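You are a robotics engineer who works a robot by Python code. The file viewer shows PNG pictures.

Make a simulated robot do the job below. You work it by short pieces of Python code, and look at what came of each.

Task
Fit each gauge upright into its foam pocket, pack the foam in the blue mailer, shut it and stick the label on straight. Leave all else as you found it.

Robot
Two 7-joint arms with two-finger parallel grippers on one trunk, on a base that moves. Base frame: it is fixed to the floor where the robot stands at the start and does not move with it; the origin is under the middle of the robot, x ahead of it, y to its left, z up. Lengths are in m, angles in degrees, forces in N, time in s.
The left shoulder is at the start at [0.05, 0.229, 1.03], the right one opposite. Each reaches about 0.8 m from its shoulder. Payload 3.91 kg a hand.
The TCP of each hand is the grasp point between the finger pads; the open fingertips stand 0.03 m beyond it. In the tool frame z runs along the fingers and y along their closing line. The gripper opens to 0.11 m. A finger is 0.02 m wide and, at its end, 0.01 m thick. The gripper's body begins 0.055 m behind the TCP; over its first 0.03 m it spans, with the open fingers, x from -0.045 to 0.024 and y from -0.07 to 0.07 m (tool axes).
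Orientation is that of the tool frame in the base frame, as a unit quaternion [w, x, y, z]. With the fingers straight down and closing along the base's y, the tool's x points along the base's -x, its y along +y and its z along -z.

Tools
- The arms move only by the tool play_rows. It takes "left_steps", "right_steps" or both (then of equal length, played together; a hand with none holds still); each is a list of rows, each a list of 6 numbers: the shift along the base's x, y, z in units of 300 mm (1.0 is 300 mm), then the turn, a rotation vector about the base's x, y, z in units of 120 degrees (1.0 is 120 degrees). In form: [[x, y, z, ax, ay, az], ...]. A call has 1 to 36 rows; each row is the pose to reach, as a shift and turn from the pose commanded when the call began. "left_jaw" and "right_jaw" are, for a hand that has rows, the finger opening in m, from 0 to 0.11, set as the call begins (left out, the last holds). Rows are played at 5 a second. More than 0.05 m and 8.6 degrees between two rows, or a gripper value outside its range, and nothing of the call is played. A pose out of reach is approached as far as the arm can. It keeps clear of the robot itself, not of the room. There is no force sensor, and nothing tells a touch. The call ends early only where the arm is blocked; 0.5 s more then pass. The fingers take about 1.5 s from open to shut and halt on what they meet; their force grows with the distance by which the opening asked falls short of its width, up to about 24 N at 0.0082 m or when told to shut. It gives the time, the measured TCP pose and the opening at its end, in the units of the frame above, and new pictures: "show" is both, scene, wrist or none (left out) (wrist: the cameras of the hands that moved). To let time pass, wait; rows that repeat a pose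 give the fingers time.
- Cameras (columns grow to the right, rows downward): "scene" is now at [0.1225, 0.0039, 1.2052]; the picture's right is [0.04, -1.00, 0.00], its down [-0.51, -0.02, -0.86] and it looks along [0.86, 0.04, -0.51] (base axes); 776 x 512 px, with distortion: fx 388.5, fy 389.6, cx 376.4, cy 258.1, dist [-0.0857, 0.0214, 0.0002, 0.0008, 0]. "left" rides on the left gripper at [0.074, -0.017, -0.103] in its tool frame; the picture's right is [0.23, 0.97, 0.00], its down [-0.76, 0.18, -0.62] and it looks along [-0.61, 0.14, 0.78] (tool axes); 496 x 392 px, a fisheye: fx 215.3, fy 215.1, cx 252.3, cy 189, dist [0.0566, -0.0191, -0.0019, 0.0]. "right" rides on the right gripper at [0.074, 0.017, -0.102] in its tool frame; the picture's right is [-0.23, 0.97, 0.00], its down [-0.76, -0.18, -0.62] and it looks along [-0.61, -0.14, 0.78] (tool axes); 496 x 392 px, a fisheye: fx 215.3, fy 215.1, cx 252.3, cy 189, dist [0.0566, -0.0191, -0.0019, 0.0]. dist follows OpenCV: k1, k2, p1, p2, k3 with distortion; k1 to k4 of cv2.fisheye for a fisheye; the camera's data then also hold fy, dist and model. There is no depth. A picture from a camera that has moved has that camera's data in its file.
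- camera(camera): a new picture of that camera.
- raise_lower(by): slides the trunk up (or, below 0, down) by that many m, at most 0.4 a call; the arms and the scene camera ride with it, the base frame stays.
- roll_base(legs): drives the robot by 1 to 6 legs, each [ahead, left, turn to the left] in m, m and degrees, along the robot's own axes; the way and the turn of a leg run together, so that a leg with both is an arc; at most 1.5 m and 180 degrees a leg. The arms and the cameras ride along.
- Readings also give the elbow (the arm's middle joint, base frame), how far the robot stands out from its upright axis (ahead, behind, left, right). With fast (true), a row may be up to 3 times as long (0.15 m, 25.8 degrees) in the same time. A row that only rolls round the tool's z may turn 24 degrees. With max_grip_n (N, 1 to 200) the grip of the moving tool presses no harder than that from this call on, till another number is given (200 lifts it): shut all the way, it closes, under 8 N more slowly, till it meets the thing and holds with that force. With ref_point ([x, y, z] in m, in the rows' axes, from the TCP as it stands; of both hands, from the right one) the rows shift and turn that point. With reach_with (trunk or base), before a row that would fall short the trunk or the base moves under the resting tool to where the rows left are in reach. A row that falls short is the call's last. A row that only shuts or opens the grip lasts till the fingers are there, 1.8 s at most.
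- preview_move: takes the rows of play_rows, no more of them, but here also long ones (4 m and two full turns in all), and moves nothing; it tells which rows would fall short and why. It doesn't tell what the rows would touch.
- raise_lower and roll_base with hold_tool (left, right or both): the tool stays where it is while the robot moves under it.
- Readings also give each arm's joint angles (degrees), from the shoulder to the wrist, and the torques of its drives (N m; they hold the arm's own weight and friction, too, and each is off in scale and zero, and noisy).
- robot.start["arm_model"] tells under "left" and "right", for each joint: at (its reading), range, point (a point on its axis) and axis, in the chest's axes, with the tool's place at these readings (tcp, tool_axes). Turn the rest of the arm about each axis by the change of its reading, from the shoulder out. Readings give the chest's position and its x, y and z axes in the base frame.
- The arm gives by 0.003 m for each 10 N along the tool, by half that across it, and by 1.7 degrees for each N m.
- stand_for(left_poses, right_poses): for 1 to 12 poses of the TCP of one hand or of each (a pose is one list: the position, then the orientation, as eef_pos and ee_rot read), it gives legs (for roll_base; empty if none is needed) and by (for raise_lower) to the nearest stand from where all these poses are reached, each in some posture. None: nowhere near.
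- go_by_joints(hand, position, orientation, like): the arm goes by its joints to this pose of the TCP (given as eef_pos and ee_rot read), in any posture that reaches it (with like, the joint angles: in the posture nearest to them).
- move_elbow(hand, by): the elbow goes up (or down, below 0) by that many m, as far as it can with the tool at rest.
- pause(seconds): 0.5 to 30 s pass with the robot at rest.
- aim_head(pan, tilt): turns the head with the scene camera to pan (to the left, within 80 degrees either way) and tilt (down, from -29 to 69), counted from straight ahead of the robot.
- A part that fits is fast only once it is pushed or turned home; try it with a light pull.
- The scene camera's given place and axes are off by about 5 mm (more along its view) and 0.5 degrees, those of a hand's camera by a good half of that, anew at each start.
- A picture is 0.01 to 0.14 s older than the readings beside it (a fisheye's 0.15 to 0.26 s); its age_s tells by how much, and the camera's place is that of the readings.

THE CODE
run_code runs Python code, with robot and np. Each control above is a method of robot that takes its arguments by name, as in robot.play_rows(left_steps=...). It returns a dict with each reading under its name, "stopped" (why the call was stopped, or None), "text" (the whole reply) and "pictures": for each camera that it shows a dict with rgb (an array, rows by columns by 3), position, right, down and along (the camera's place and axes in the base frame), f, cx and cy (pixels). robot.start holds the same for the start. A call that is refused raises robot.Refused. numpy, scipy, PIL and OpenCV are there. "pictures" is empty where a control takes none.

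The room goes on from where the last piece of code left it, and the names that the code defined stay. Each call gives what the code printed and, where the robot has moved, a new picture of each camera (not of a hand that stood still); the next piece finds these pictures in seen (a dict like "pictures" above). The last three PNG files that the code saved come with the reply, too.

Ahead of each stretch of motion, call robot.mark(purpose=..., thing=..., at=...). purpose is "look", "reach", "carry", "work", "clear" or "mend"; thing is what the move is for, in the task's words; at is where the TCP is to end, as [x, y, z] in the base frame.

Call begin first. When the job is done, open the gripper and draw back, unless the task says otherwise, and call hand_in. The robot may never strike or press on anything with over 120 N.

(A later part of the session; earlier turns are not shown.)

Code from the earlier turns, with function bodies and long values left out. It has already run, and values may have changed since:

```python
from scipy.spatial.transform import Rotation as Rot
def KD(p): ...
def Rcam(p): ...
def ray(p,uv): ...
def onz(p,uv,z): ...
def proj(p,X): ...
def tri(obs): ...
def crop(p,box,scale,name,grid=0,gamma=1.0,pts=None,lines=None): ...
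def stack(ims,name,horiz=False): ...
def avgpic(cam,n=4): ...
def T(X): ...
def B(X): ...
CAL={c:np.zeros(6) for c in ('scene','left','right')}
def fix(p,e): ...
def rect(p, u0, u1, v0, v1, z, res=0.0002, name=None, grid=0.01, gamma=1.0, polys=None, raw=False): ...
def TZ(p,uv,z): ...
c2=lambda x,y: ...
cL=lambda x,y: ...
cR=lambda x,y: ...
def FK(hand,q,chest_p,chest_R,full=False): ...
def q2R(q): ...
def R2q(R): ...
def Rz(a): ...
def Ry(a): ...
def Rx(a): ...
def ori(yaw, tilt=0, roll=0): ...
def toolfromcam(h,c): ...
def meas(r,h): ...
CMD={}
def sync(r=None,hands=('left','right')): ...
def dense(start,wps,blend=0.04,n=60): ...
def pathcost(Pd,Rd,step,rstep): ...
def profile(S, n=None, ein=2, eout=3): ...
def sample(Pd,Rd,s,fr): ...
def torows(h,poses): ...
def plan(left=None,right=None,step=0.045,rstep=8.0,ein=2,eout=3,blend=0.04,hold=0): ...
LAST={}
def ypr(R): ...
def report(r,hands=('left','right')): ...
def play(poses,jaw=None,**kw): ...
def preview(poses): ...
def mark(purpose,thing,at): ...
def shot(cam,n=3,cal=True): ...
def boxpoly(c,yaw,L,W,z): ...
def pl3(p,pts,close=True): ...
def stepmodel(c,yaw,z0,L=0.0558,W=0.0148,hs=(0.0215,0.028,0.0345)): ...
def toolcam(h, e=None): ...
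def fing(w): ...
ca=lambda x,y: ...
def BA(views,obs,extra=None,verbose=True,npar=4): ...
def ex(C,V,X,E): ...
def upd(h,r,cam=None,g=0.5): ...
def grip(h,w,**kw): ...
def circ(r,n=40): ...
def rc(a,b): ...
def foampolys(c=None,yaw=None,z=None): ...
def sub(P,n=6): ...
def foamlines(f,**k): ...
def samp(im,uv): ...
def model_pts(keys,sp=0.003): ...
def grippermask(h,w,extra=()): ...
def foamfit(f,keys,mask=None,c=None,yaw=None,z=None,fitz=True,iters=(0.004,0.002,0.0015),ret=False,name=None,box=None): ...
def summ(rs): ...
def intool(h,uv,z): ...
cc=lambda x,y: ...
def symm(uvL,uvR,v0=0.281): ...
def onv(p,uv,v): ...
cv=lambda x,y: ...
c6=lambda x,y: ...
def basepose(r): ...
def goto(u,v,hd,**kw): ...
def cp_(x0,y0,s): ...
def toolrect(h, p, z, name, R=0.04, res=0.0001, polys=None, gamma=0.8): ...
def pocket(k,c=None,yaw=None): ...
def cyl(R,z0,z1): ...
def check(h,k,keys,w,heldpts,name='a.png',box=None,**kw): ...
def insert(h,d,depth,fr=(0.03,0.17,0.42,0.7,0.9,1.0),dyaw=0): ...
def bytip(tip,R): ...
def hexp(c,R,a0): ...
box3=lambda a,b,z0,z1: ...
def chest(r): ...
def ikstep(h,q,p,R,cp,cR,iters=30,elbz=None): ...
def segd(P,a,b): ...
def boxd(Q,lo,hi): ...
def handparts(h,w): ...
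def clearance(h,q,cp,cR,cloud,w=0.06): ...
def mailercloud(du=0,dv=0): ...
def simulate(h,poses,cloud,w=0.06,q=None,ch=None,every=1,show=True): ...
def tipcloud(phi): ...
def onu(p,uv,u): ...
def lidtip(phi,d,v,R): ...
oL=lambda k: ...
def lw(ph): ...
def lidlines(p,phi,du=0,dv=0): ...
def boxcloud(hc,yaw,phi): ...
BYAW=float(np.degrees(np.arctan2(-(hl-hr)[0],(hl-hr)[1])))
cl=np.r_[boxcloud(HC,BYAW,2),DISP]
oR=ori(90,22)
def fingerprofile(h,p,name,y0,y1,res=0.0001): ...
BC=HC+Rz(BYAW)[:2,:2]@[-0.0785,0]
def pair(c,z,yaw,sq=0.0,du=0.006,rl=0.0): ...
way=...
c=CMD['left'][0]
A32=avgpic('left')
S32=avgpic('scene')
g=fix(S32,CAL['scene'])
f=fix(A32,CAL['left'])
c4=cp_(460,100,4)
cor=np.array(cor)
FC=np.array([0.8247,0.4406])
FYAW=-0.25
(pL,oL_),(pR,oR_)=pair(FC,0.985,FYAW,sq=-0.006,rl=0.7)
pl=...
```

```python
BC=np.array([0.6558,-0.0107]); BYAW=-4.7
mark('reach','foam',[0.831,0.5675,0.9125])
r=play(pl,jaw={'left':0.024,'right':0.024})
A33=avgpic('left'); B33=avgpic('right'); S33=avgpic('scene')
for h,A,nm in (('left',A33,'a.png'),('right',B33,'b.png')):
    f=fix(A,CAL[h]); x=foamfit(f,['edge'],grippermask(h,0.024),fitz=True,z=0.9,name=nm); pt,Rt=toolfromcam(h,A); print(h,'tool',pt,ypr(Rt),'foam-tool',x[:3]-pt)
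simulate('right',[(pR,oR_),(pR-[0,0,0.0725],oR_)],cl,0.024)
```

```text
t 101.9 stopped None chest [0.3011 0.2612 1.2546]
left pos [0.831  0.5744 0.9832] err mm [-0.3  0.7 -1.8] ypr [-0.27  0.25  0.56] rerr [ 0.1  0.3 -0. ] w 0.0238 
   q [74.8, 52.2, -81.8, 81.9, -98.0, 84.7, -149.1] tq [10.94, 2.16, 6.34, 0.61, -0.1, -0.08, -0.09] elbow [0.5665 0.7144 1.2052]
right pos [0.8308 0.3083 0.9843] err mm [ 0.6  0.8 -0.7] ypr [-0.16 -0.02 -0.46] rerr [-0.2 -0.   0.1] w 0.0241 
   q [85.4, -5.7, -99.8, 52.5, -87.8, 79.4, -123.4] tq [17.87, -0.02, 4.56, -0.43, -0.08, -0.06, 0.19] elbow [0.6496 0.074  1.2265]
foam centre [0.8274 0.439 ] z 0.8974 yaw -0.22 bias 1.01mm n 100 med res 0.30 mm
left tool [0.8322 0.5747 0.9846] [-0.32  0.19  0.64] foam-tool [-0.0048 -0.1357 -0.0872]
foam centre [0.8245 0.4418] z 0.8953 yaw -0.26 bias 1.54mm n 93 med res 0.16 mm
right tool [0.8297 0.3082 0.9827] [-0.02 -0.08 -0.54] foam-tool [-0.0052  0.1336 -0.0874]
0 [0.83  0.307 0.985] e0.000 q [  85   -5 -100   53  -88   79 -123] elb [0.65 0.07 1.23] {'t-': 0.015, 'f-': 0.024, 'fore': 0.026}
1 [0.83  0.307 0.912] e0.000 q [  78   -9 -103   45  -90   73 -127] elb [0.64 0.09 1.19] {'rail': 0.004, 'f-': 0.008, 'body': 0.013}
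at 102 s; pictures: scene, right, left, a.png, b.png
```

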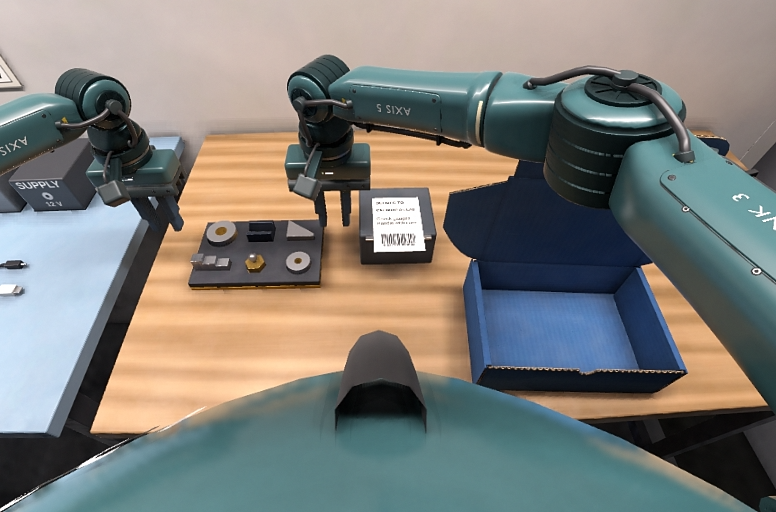

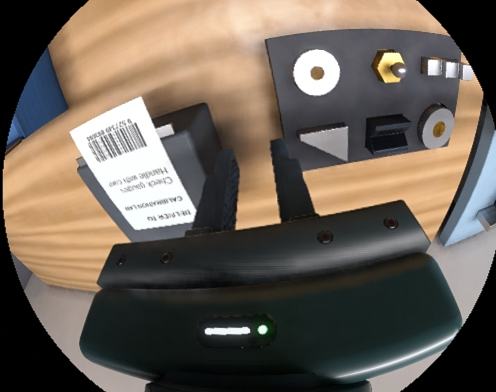

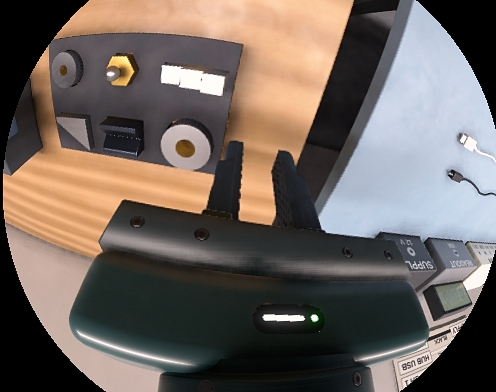

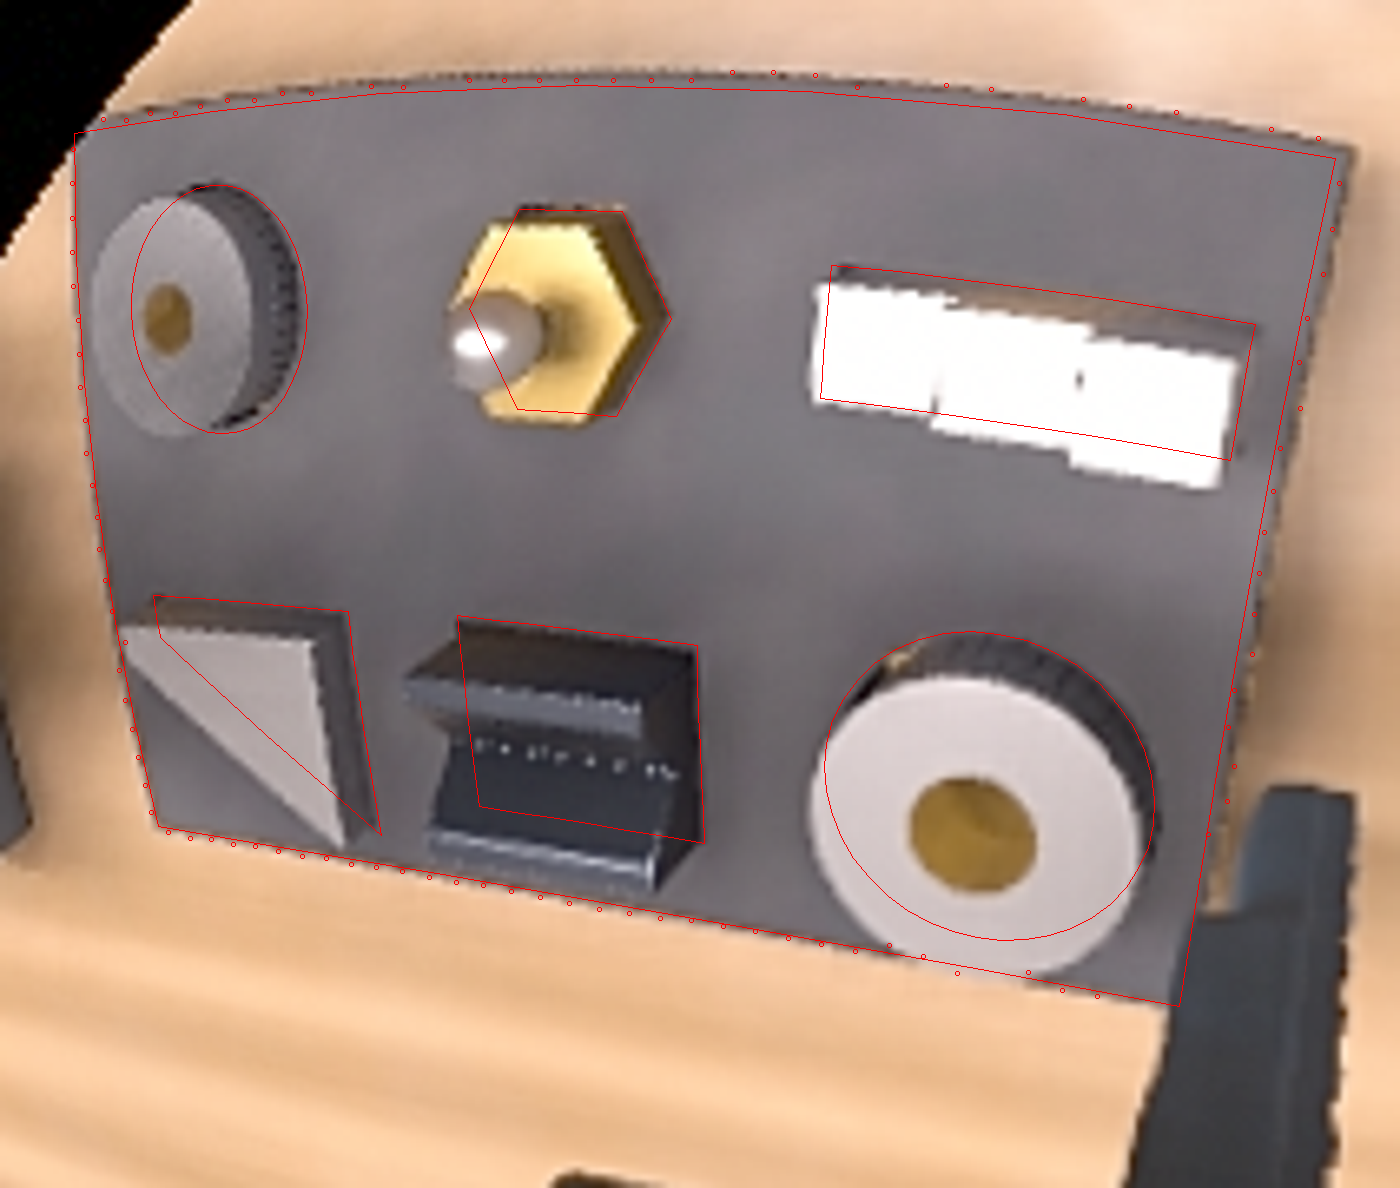

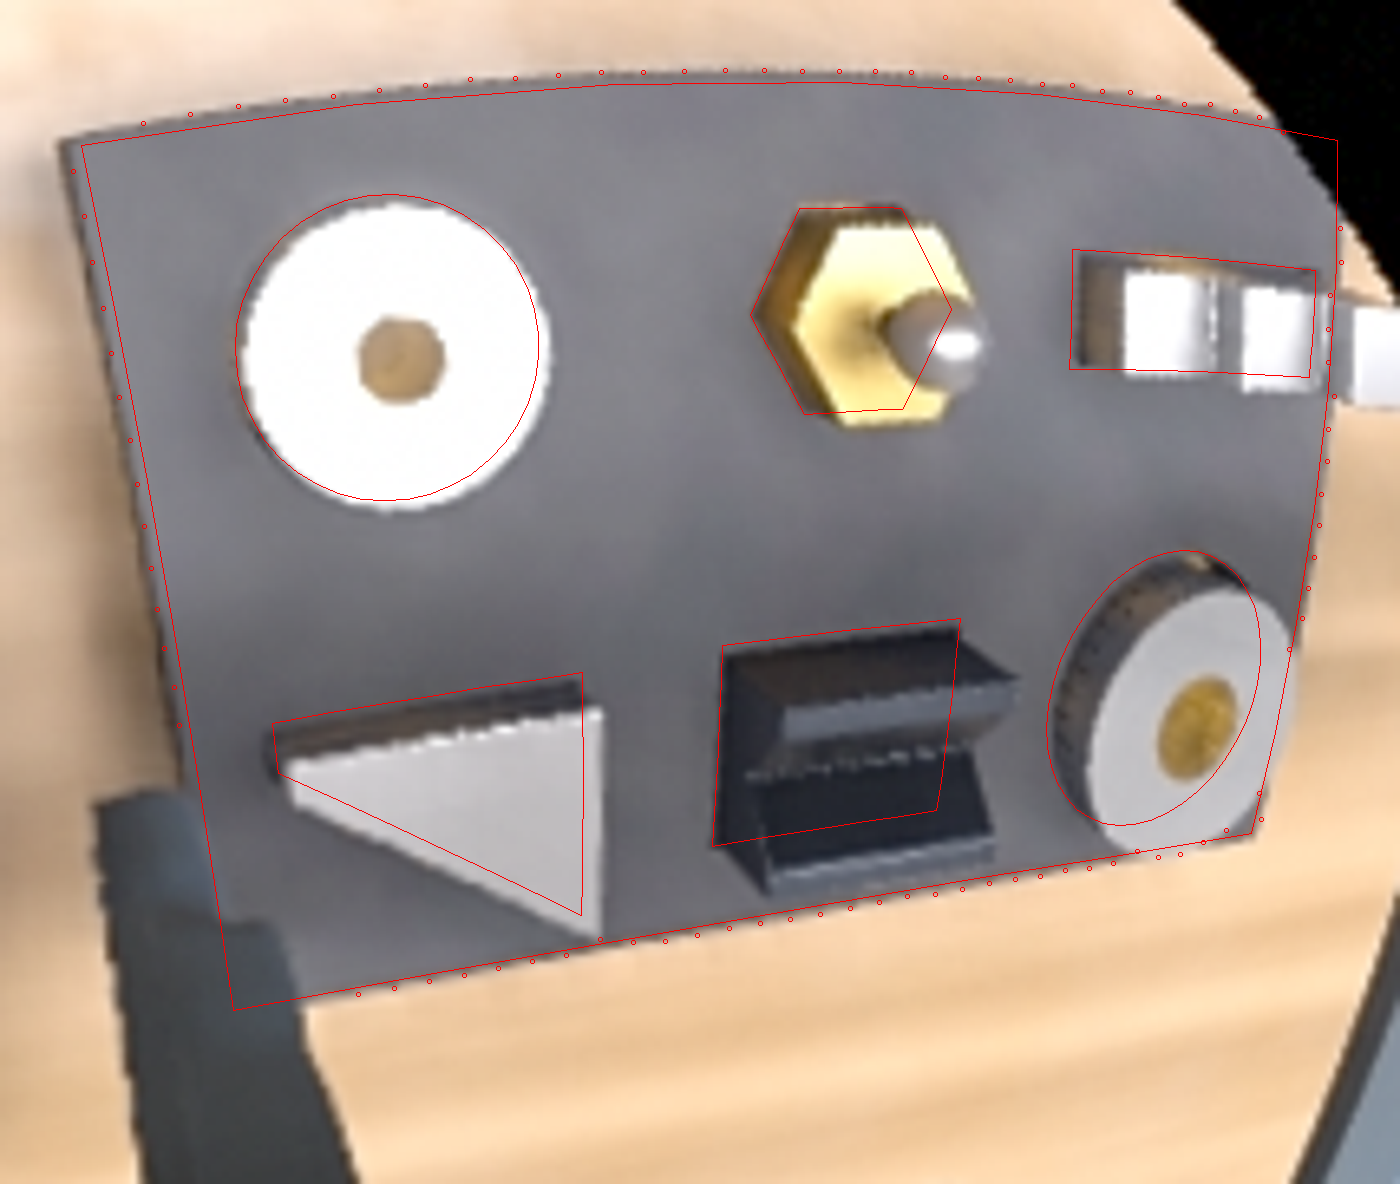

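```python
for h in ('left','right'): upd(h,LAST['r'],{'left':A33,'right':B33}[h],0.6)
def pairplan(ws,**k):
    # both hands on one common time base: ws = list of (centre, z, yaw, squeeze)
    cur=PAIR['cur']; pts=[np.array(cur)]+[np.array([w_[0][0],w_[0][1],w_[1],w_[2],w_[3]]) for w_ in ws]
    P,Rd=dense((pts[0][:3],Rz(pts[0][3])),[(p[:3],Rz(p[3])) for p in pts[1:]],k.pop('blend',0.03))
    s_=pathcost(P,Rd,k.pop('step',0.02),k.pop('rstep',2.0)); fr=profile(s_[-1],None,k.pop('ein',3),k.pop('eout',3))
    out={'left':[],'right':[]}
    for (p,R),f_ in zip(sample(P,Rd,s_,fr),fr):
        yaw=np.degrees(np.arctan2(R[1,0],R[0,0])); sq=pts[0][4]+(pts[-1][4]-pts[0][4])*f_
        a,b=pair(p[:2],p[2],yaw,sq,rl=0.7); out['left'].append(a); out['right'].append(b)
    return out,pts[-1]
a,b=pair(FC,0.9135,FYAW,sq=-0.004,rl=0.7)
mark('reach','foam',a[0])
r=play(plan(left=[a],right=[b],step=0.028))
tq0={h:np.array(r[h+'_joint torques']) for h in ('left','right')}
PAIR={'cur':np.array([FC[0],FC[1],0.9135,FYAW,-0.004])}
def squeeze(sqs):
    c=PAIR['cur']; out={'left':[],'right':[]}
    for sq in sqs:
        a,b=pair(c[:2],c[2],c[3],sq,rl=0.7); out['left'].append(a); out['right'].append(b)
    PAIR['cur']=np.r_[c[:4],sqs[-1]]; return play(out)
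mark('work','foam',pair(FC,0.9135,FYAW,0.005)[0][0])
r=squeeze([-0.001,0.002,0.005])
def wrench(h,r,tq0):
    q=np.array(r[h+'_joint angles']); cp,cR=chest(r); P,Rt=FK(h,q,cp,cR); J=np.zeros((6,7))
    for j in range(7):
        q2=q.copy(); q2[j]+=0.01; P2_,R2_=FK(h,q2,cp,cR); J[:,j]=np.r_[P2_-P,Rot.from_matrix(R2_@Rt.T).as_rotvec()]/np.radians(0.01)
    wgt=1/np.array([0.5,0.5,0.4,0.4,0.1,0.1,0.1]); Jt=(J[:3]+np.cross(J[3:].T,0.02*Rt[:,2]).T).T
    return np.linalg.lstsq(Jt*wgt[:,None],(np.array(r[h+'_joint torques'])-tq0)*wgt,rcond=None)[0]
print({h:np.round(wrench(h,r,tq0[h]),1) for h in tq0})
A34=avgpic('left'); B34=avgpic('right')
stack([crop(A34,(170,100,310,230),5,None,gamma=0.7),crop(B34,(190,100,330,230),5,None,gamma=0.7)],'a.png',True)
```

```text
t 103.4 stopped None chest [0.3011 0.2612 1.2546]
left pos [0.829  0.5721 0.9131] err mm [-2.3  0.5 -0.4] ypr [-0.27  0.25  0.56] rerr [ 0.1  0.3 -0. ] w 0.0238 
   q [68.2, 49.1, -83.8, 76.7, -100.9, 76.6, -150.3] tq [11.31, 2.79, 6.02, 1.63, 0.05, -0.09, -0.09] elbow [0.5679 0.7024 1.1776]
right pos [0.8299 0.3109 0.914 ] err mm [-0.2  1.4  0.5] ypr [-0.16 -0.02 -0.46] rerr [-0.2 -0.   0.1] w 0.0241 
   q [78.0, -9.0, -102.8, 44.8, -90.6, 73.6, -126.6] tq [17.15, -1.31, 3.97, -0.22, -0.11, 0.01, 0.17] elbow [0.6405 0.0883 1.1871]
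t 104.3 stopped None chest [0.3005 0.2605 1.2544]
left pos [0.8295 0.5667 0.9129] err mm [-1.8  4.  -0.6] ypr [-0.04  0.23  0.1 ] rerr [0.6 0.2 0.2] w 0.0218 
   q [68.3, 48.5, -84.0, 77.0, -101.6, 76.9, -149.1] tq [11.52, -2.54, 6.77, 4.0, 1.41, -0.95, 0.07] elbow [0.5732 0.7009 1.1728]
right pos [0.8299 0.3134 0.9137] err mm [-0.2 -5.1  0.2] ypr [-0.39  0.12  0.11] rerr [-0.8  0.1 -0.1] w 0.0221 
   q [77.7, -10.6, -102.8, 42.4, -90.5, 74.2, -127.1] tq [16.9, -6.62, 6.49, 1.08, 0.76, -1.97, 0.18] elbow [0.6379 0.0983 1.1855]
{'left': array([ 0.2, -8. , -0.4]), 'right': array([ 2.3, 10.2, -1.5])}
at 104 s; pictures: scene, right, left, a.png
```

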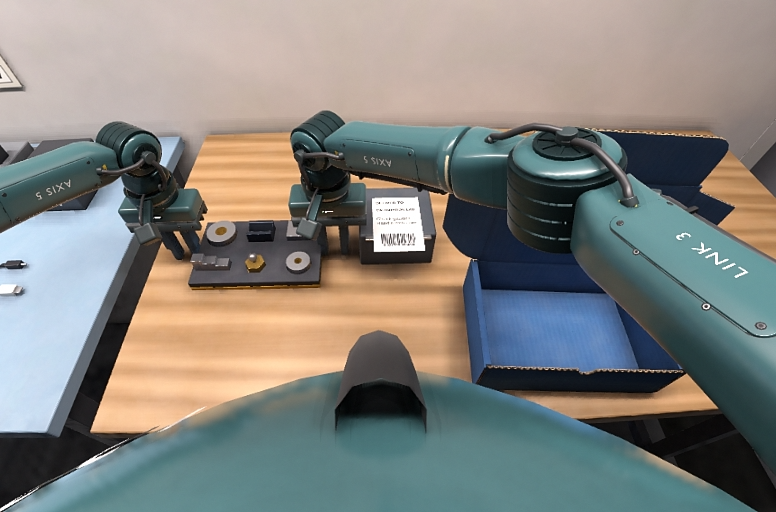

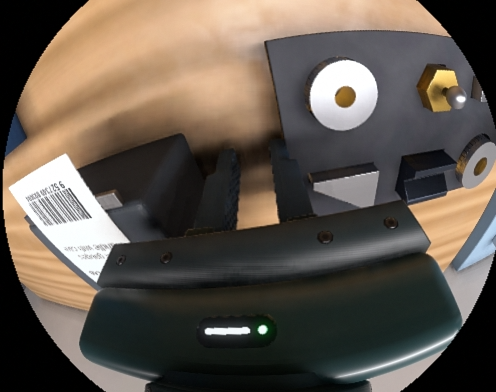

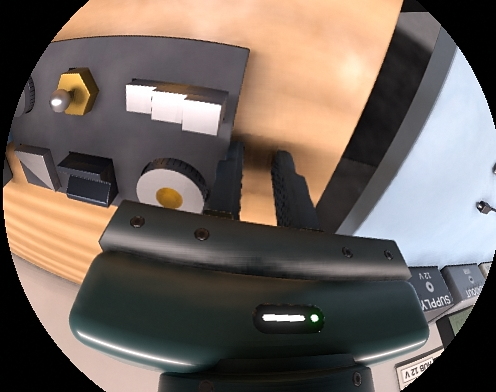

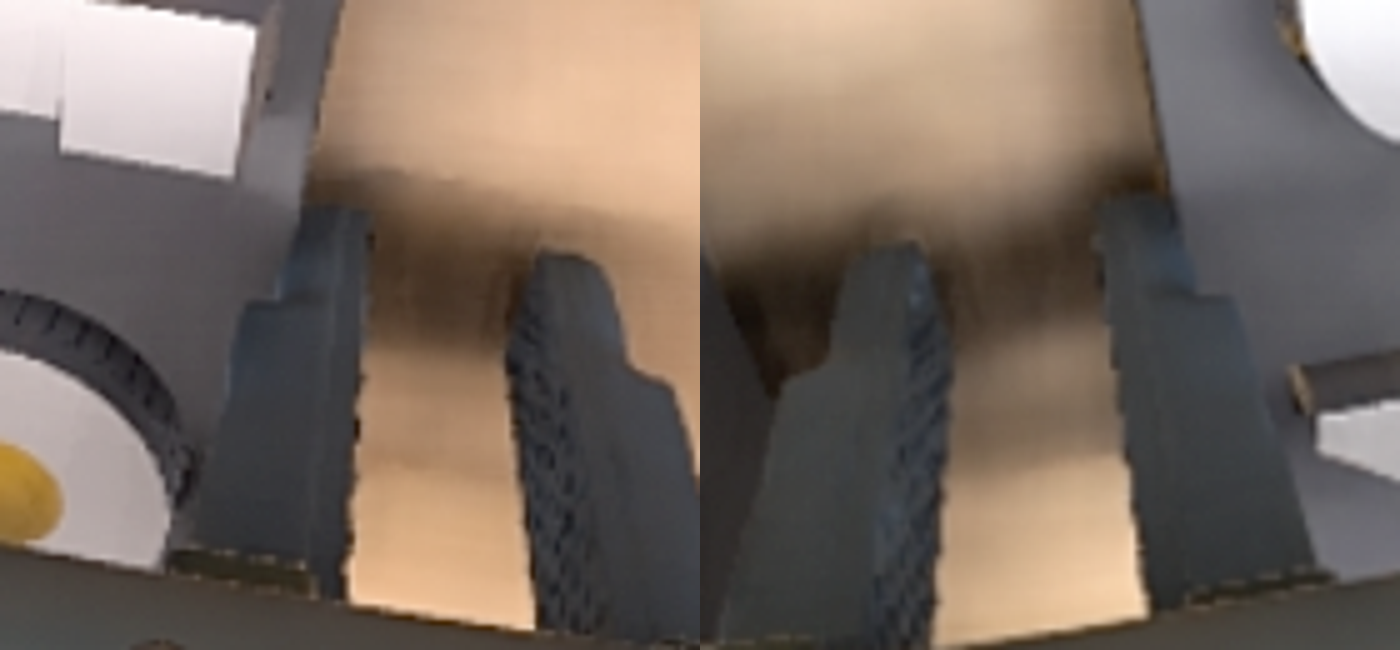

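```python
RL=[0.7]
def pairplan(ws,**k):
    cur=PAIR['cur']; pts=[np.array(cur)]+[np.array([w_[0][0],w_[0][1],w_[1],w_[2],cur[4]]) for w_ in ws]
    P,Rd=dense((pts[0][:3],Rz(pts[0][3])),[(p[:3],Rz(p[3])) for p in pts[1:]],k.pop('blend',0.03))
    s_=pathcost(P,Rd,k.pop('step',0.02),k.pop('rstep',2.0)); fr=profile(s_[-1],None,k.pop('ein',3),k.pop('eout',3))
    out={'left':[],'right':[]}
    for (p,R) in sample(P,Rd,s_,fr):
        a,b=pair(p[:2],p[2],np.degrees(np.arctan2(R[1,0],R[0,0])),cur[4],rl=RL[0]); out['left'].append(a); out['right'].append(b)
    return out,pts[-1]
out={'left':[],'right':[]}
for sq,rl,z in ((0.008,1.2,0.9135),(0.0105,1.7,0.9135),(0.0105,1.7,0.9165),(0.0105,1.7,0.9215),(0.0105,1.7,0.9265)):
    a,b=pair(FC,z,FYAW,sq,rl=rl); out['left'].append(a); out['right'].append(b)
RL[0]=1.7; PAIR['cur']=np.array([FC[0],FC[1],0.9265,FYAW,0.0105])
mark('carry','foam',pair(BC,0.917,BYAW)[0][0])
r=play(out)
print({h:np.round(wrench(h,r,tq0[h]),1) for h in tq0})
A35=avgpic('left'); B35=avgpic('right'); S35=avgpic('scene')
stack([crop(A34,(0,20,310,230),2.4,None,gamma=0.7),crop(A35,(0,20,310,230),2.4,None,gamma=0.7)],'a.png',True)
stack([crop(B34,(186,20,496,230),2.4,None,gamma=0.7),crop(B35,(186,20,496,230),2.4,None,gamma=0.7)],'b.png',True)
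crop(S35,(150,190,370,310),6,'c.png')
```

```text
t 105.6 stopped None chest [0.3018 0.2625 1.2551]
left pos [0.8302 0.5671 0.9225] err mm [-1.   9.9 -4. ] ypr [ 0.07  0.34 -0.13] rerr [1.8 0.3 0.3] w 0.0201 
   q [69.2, 49.0, -83.7, 78.3, -101.5, 78.3, -148.3] tq [14.46, -5.23, 9.53, 7.08, 3.01, -1.64, -0.06] elbow [0.5703 0.7021 1.1814]
right pos [0.8331 0.3149 0.9217] err mm [ 2.9 -9.1 -4.8] ypr [-0.61  0.24  0.22] rerr [-1.9  0.3 -0.4] w 0.021 
   q [78.6, -10.9, -102.3, 42.2, -90.1, 75.3, -127.0] tq [20.34, -11.32, 9.06, 3.22, 2.03, -2.5, 0.2] elbow [0.6376 0.0998 1.1905]
{'left': array([ -1.2, -15.7,   7.1]), 'right': array([-0.9, 15.9,  7.5])}
at 106 s; pictures: scene, right, left, a.png, b.png, c.png
```

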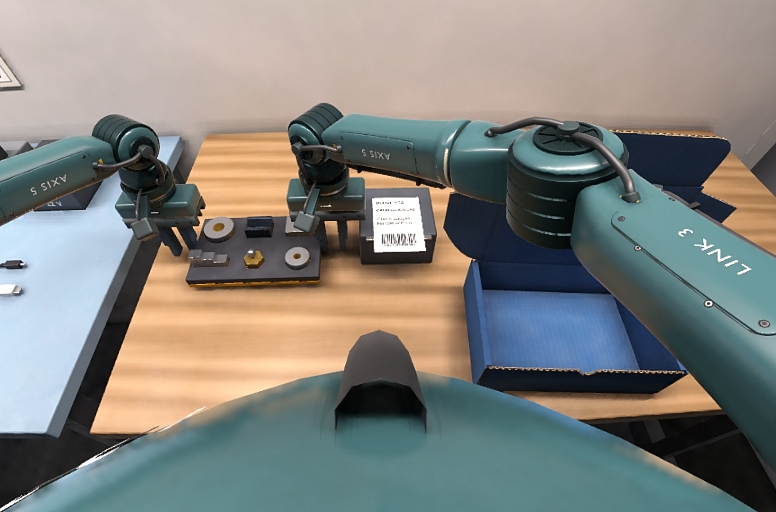

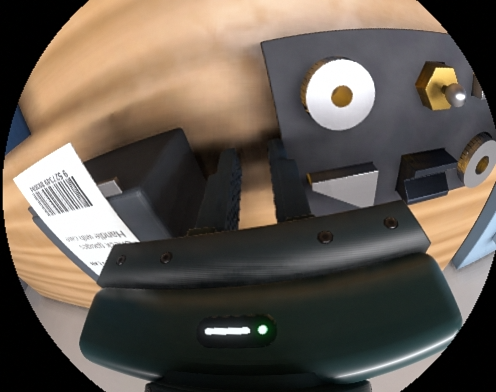

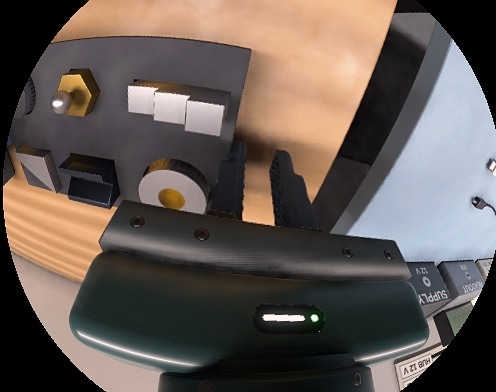

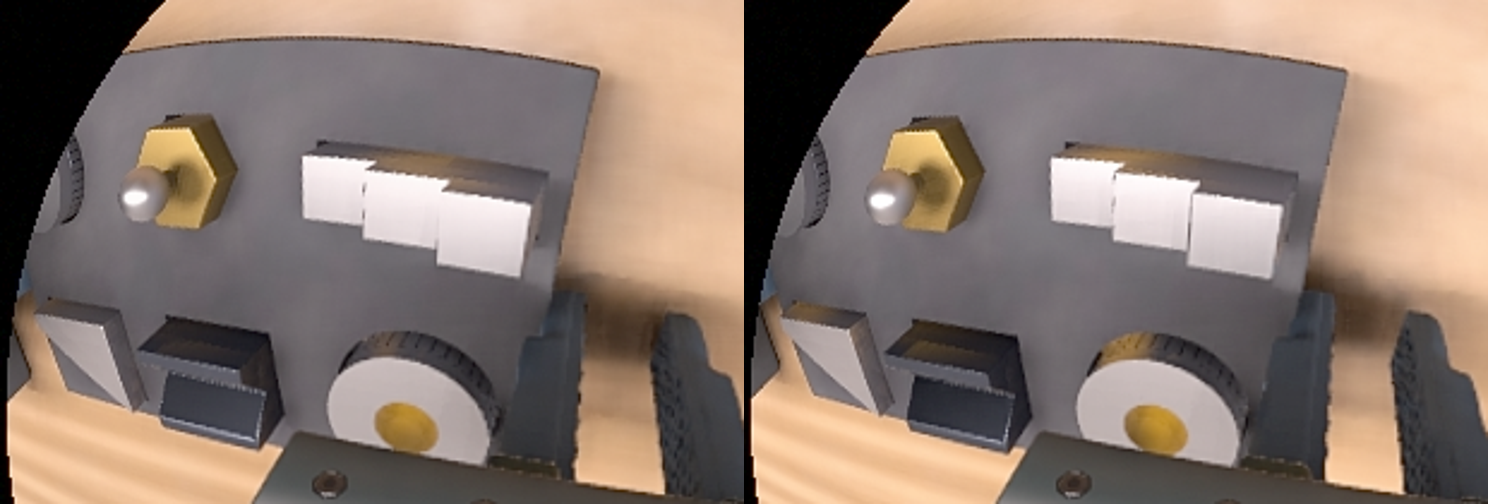

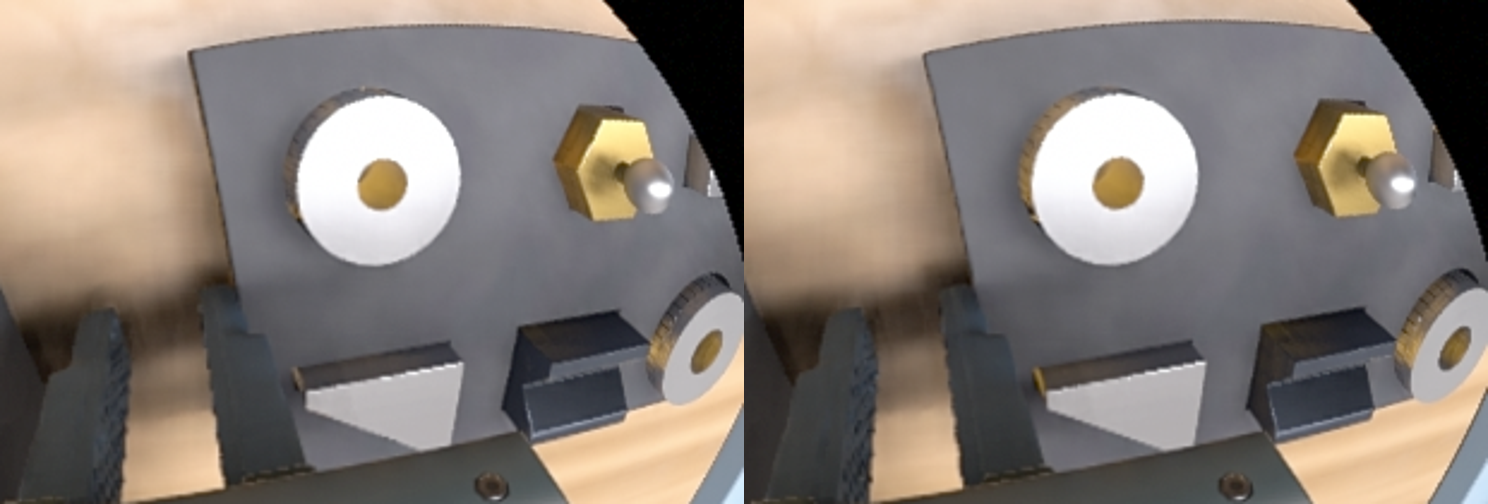

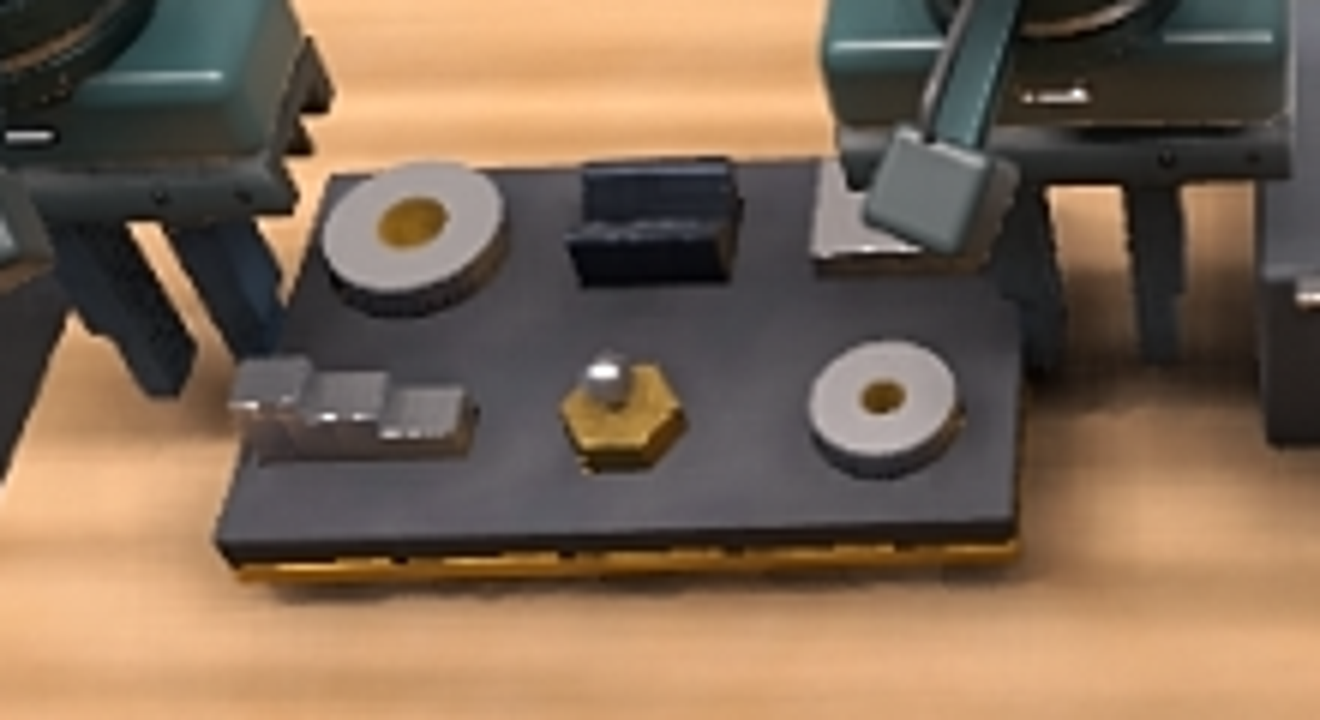

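```python
PAIR['cur'][4]=0.012; RL[0]=1.9
pl,end=pairplan([((0.69,0.435),0.935,-0.5),((0.655,0.32),0.935,-2.5)],step=0.025,blend=0.06)
preview(pl); simulate('right',pl['right'],cl,0.021,every=3)
r=play(pl); PAIR['cur']=end
print({h:np.round(wrench(h,r,tq0[h]),1) for h in tq0})
A36=avgpic('left'); B36=avgpic('right')
stack([crop(A35,(0,20,310,230),2.4,None,gamma=0.7,grid=40),crop(A36,(0,20,310,230),2.4,None,gamma=0.7,grid=40)],'a.png',True)
stack([crop(B35,(186,20,496,230),2.4,None,gamma=0.7,grid=40),crop(B36,(186,20,496,230),2.4,None,gamma=0.7,grid=40)],'b.png',True)
```

```text
12 rows; every row is in reach
0 [0.822 0.325 0.927] e0.000 q [  79   -9 -102   48  -90   74 -124] elb [0.64 0.09 1.19] {'body': 0.026, 'elbow': 0.026, 'f-': 0.027}
3 [0.758 0.322 0.931] e0.000 q [  81   -1 -104   71  -93   72 -108] elb [0.65 0.05 1.2 ] {'elbow': 0.017, 'fore': 0.028, 'body': 0.03}
6 [0.693 0.294 0.935] e0.000 q [  83    7 -106   92  -98   71  -94] elb [0.65 0.   1.21] {'elbow': 0.016, 'upper': 0.031, 'fore': 0.035}
9 [0.664 0.228 0.935] e0.000 q [  85   19 -109  107 -101   70  -89] elb [ 0.64 -0.06  1.22] {'elbow': 0.025, 'upper': 0.04, 'body': 0.044}
11 [0.656 0.205 0.935] e0.000 q [  85   24 -110  112 -103   70  -89] elb [ 0.63 -0.08  1.22] {'elbow': 0.031, 'body': 0.036, 'upper': 0.046}
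t 108.6 stopped None chest [0.3013 0.2624 1.2547]
left pos [0.6648 0.4454 0.9317] err mm [-1.2 10.7 -3.3] ypr [-1.88  0.34 -0.24] rerr [2.2 0.3 0.6] w 0.0191 
   q [65.8, 52.8, -89.1, 120.5, -111.9, 82.3, -110.9] tq [10.16, -6.5, 9.51, 9.06, 1.74, -4.72, 0.01] elbow [0.5547 0.7148 1.1714]
right pos [0.6546 0.1955 0.9309] err mm [-1.4 -9.3 -4.1] ypr [-2.68  0.13  0.57] rerr [-2.5  0.2 -0.2] w 0.0196 
   q [86.6, 22.9, -112.0, 111.4, -102.0, 70.2, -87.9] tq [15.74, -7.3, 14.81, 3.04, 0.09, -4.41, 0.18] elbow [ 0.6318 -0.0819  1.2302]
{'left': array([ -1.5, -23.8,   2.1]), 'right': array([-1.4, 21.7,  8.6])}
at 109 s; pictures: scene, right, left, a.png, b.png
```

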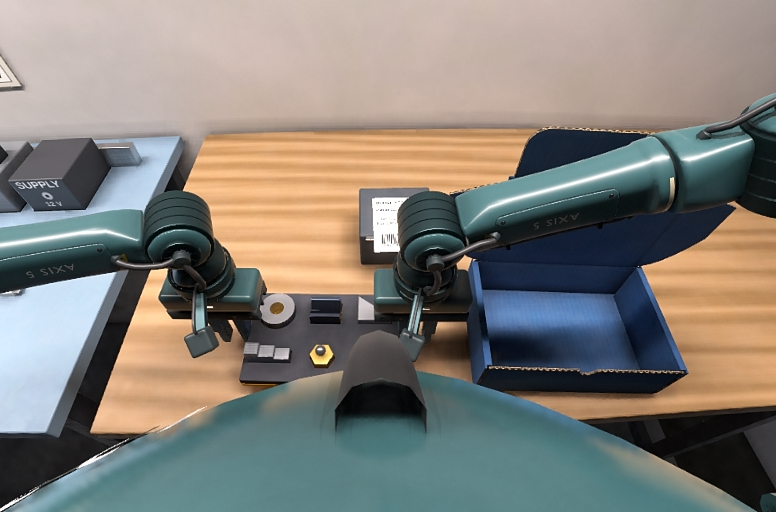

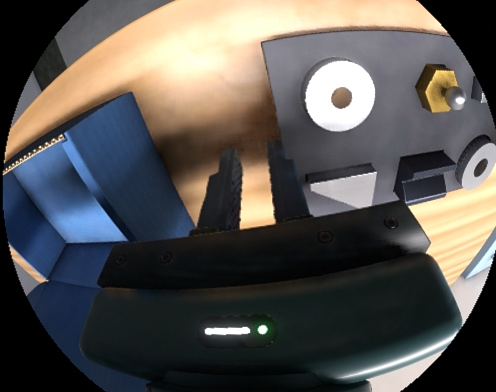

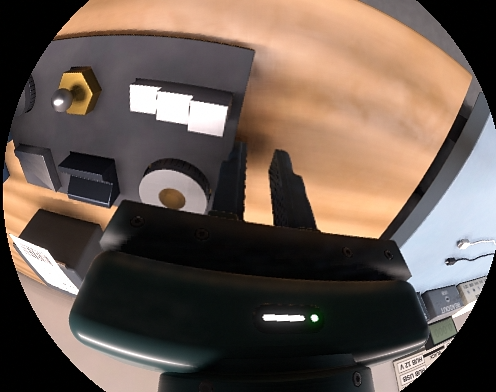

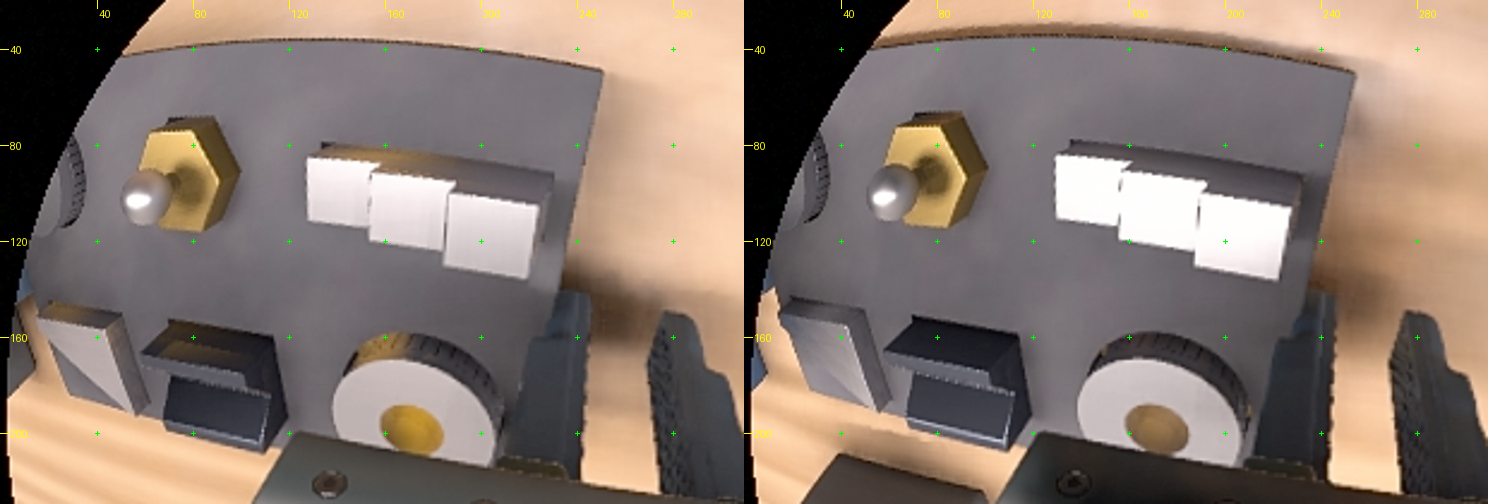

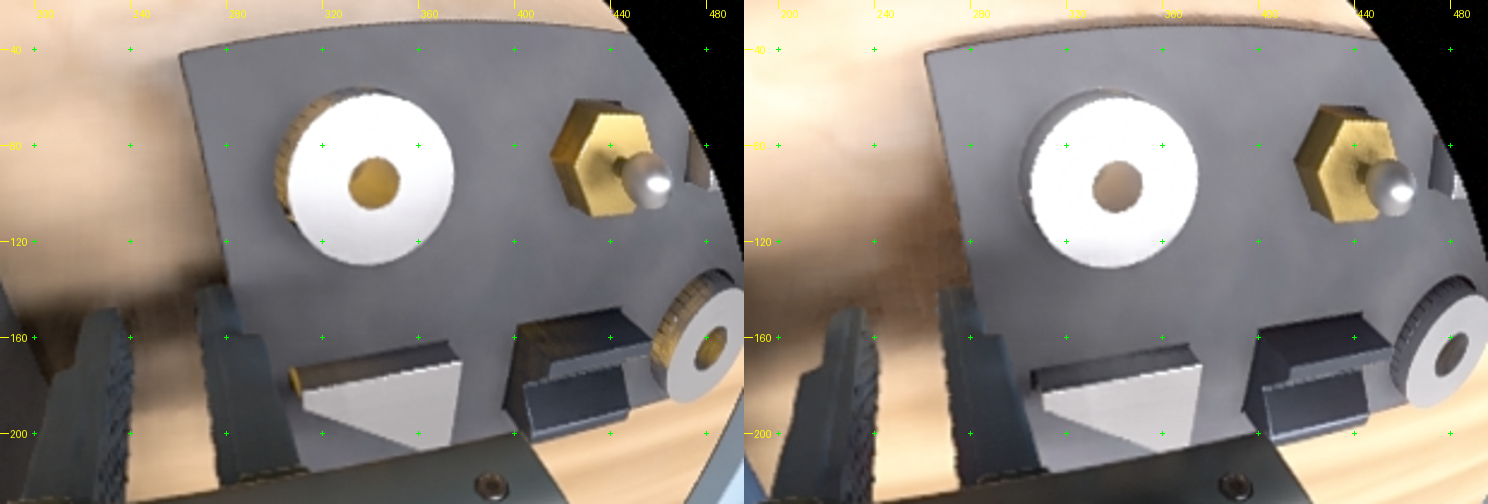

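```python
pl,end=pairplan([((0.655,0.315),1.012,-2.7),((0.655,0.06),1.012,-4.5),(BC,1.003,BYAW)],step=0.025,blend=0.035)
preview(pl); simulate('right',pl['right'],cl,0.021,every=4); simulate('left',pl['left'],cl,0.021,every=4)
r=play(pl); PAIR['cur']=end
A37=avgpic('left'); B37=avgpic('right'); S37=avgpic('scene')
crop(A37,(120,0,380,240),5,'a.png',gamma=0.7,grid=20); crop(B37,(130,0,390,240),5,'b.png',gamma=0.7,grid=20)
```

```text
18 rows; every row is in reach
0 [0.656 0.204 0.943] e0.000 q [  87   24 -110  112 -101   69  -88] elb [ 0.63 -0.08  1.23] {'elbow': 0.035, 'body': 0.043, 'upper': 0.05}
4 [0.655 0.167 1.012] e0.000 q [  95   33 -106  120  -93   74  -92] elb [ 0.61 -0.13  1.27] {'t-': 0.04, 'body': 0.046, 'wrist': 0.051}
8 [0.654 0.069 1.012] e0.000 q [  97   52 -109  125  -94   75 -105] elb [ 0.54 -0.21  1.27] {'t+': 0.031, 'wrist': 0.037, 'body': 0.039}
12 [ 0.652 -0.029  1.012] e0.000 q [  99   70 -112  124  -94   76 -123] elb [ 0.46 -0.26  1.27] {'wrist': 0.029, 'body': 0.033, 'fore': 0.038}
16 [ 0.652 -0.118  1.004] e0.000 q [ 100   81 -113  118  -93   77 -141] elb [ 0.4  -0.27  1.26] {'t-': 0.018, 'wrist': 0.022, 'body': 0.026}
17 [ 0.652 -0.126  1.003] e0.000 q [ 100   82 -113  117  -93   77 -143] elb [ 0.4  -0.27  1.26] {'t-': 0.018, 'wrist': 0.021, 't+': 0.022}
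0 [0.666 0.434 0.943] e0.000 q [  67   52  -88  121 -110   82 -111] elb [0.55 0.72 1.17] {'body': 0.133, 'rail': 0.178, 'f-': 0.178}
4 [0.667 0.397 1.012] e0.000 q [  74   46  -83  123 -101   90 -105] elb [0.59 0.69 1.19] {'body': 0.152, 't-': 0.157, 'f-': 0.159}
8 [0.668 0.299 1.012] e0.000 q [  75   27  -84  114 -102   93  -96] elb [0.64 0.6  1.18] {'body': 0.082, 't-': 0.1, 'f-': 0.107}
12 [0.67  0.201 1.012] e0.000 q [  76    9  -85  100 -103   93  -92] elb [0.66 0.51 1.18] {'body': 0.037, 'wrist': 0.051, 't-': 0.069}
16 [0.671 0.112 1.004] e0.000 q [  76   -8  -86   81 -104   91  -95] elb [0.65 0.42 1.18] {'t+': 0.02, 't-': 0.02, 'wrist': 0.026}
17 [0.671 0.104 1.003] e0.000 q [  76   -9  -87   79 -105   91  -95] elb [0.65 0.41 1.18] {'t+': 0.018, 't-': 0.022, 'wrist': 0.024}
t 112.8 stopped None chest [0.3016 0.2603 1.2567]
left pos [0.6748 0.1132 0.9984] err mm [ 3.6  9.7 -4.6] ypr [-4.28  0.23 -0.46] rerr [2.4 0.  0.4] w 0.0191 
   q [76.1, -8.9, -87.7, 79.0, -104.3, 92.2, -95.1] tq [12.98, -10.39, 11.83, 4.47, 0.4, -4.76, -0.01] elbow [0.65   0.413  1.1814]
right pos [ 0.6507 -0.1335  1.0003] err mm [-1.7 -7.6 -2.7] ypr [-5.2   0.    0.23] rerr [-2.1  0.2 -0.5] w 0.0196 
   q [96.7, 82.4, -110.1, 116.6, -95.3, 77.8, -142.0] tq [10.25, -8.21, 8.57, 6.77, 4.16, -2.66, 0.08] elbow [ 0.3945 -0.2769  1.2598]
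at 113 s; pictures: scene, right, left, a.png, b.png
```

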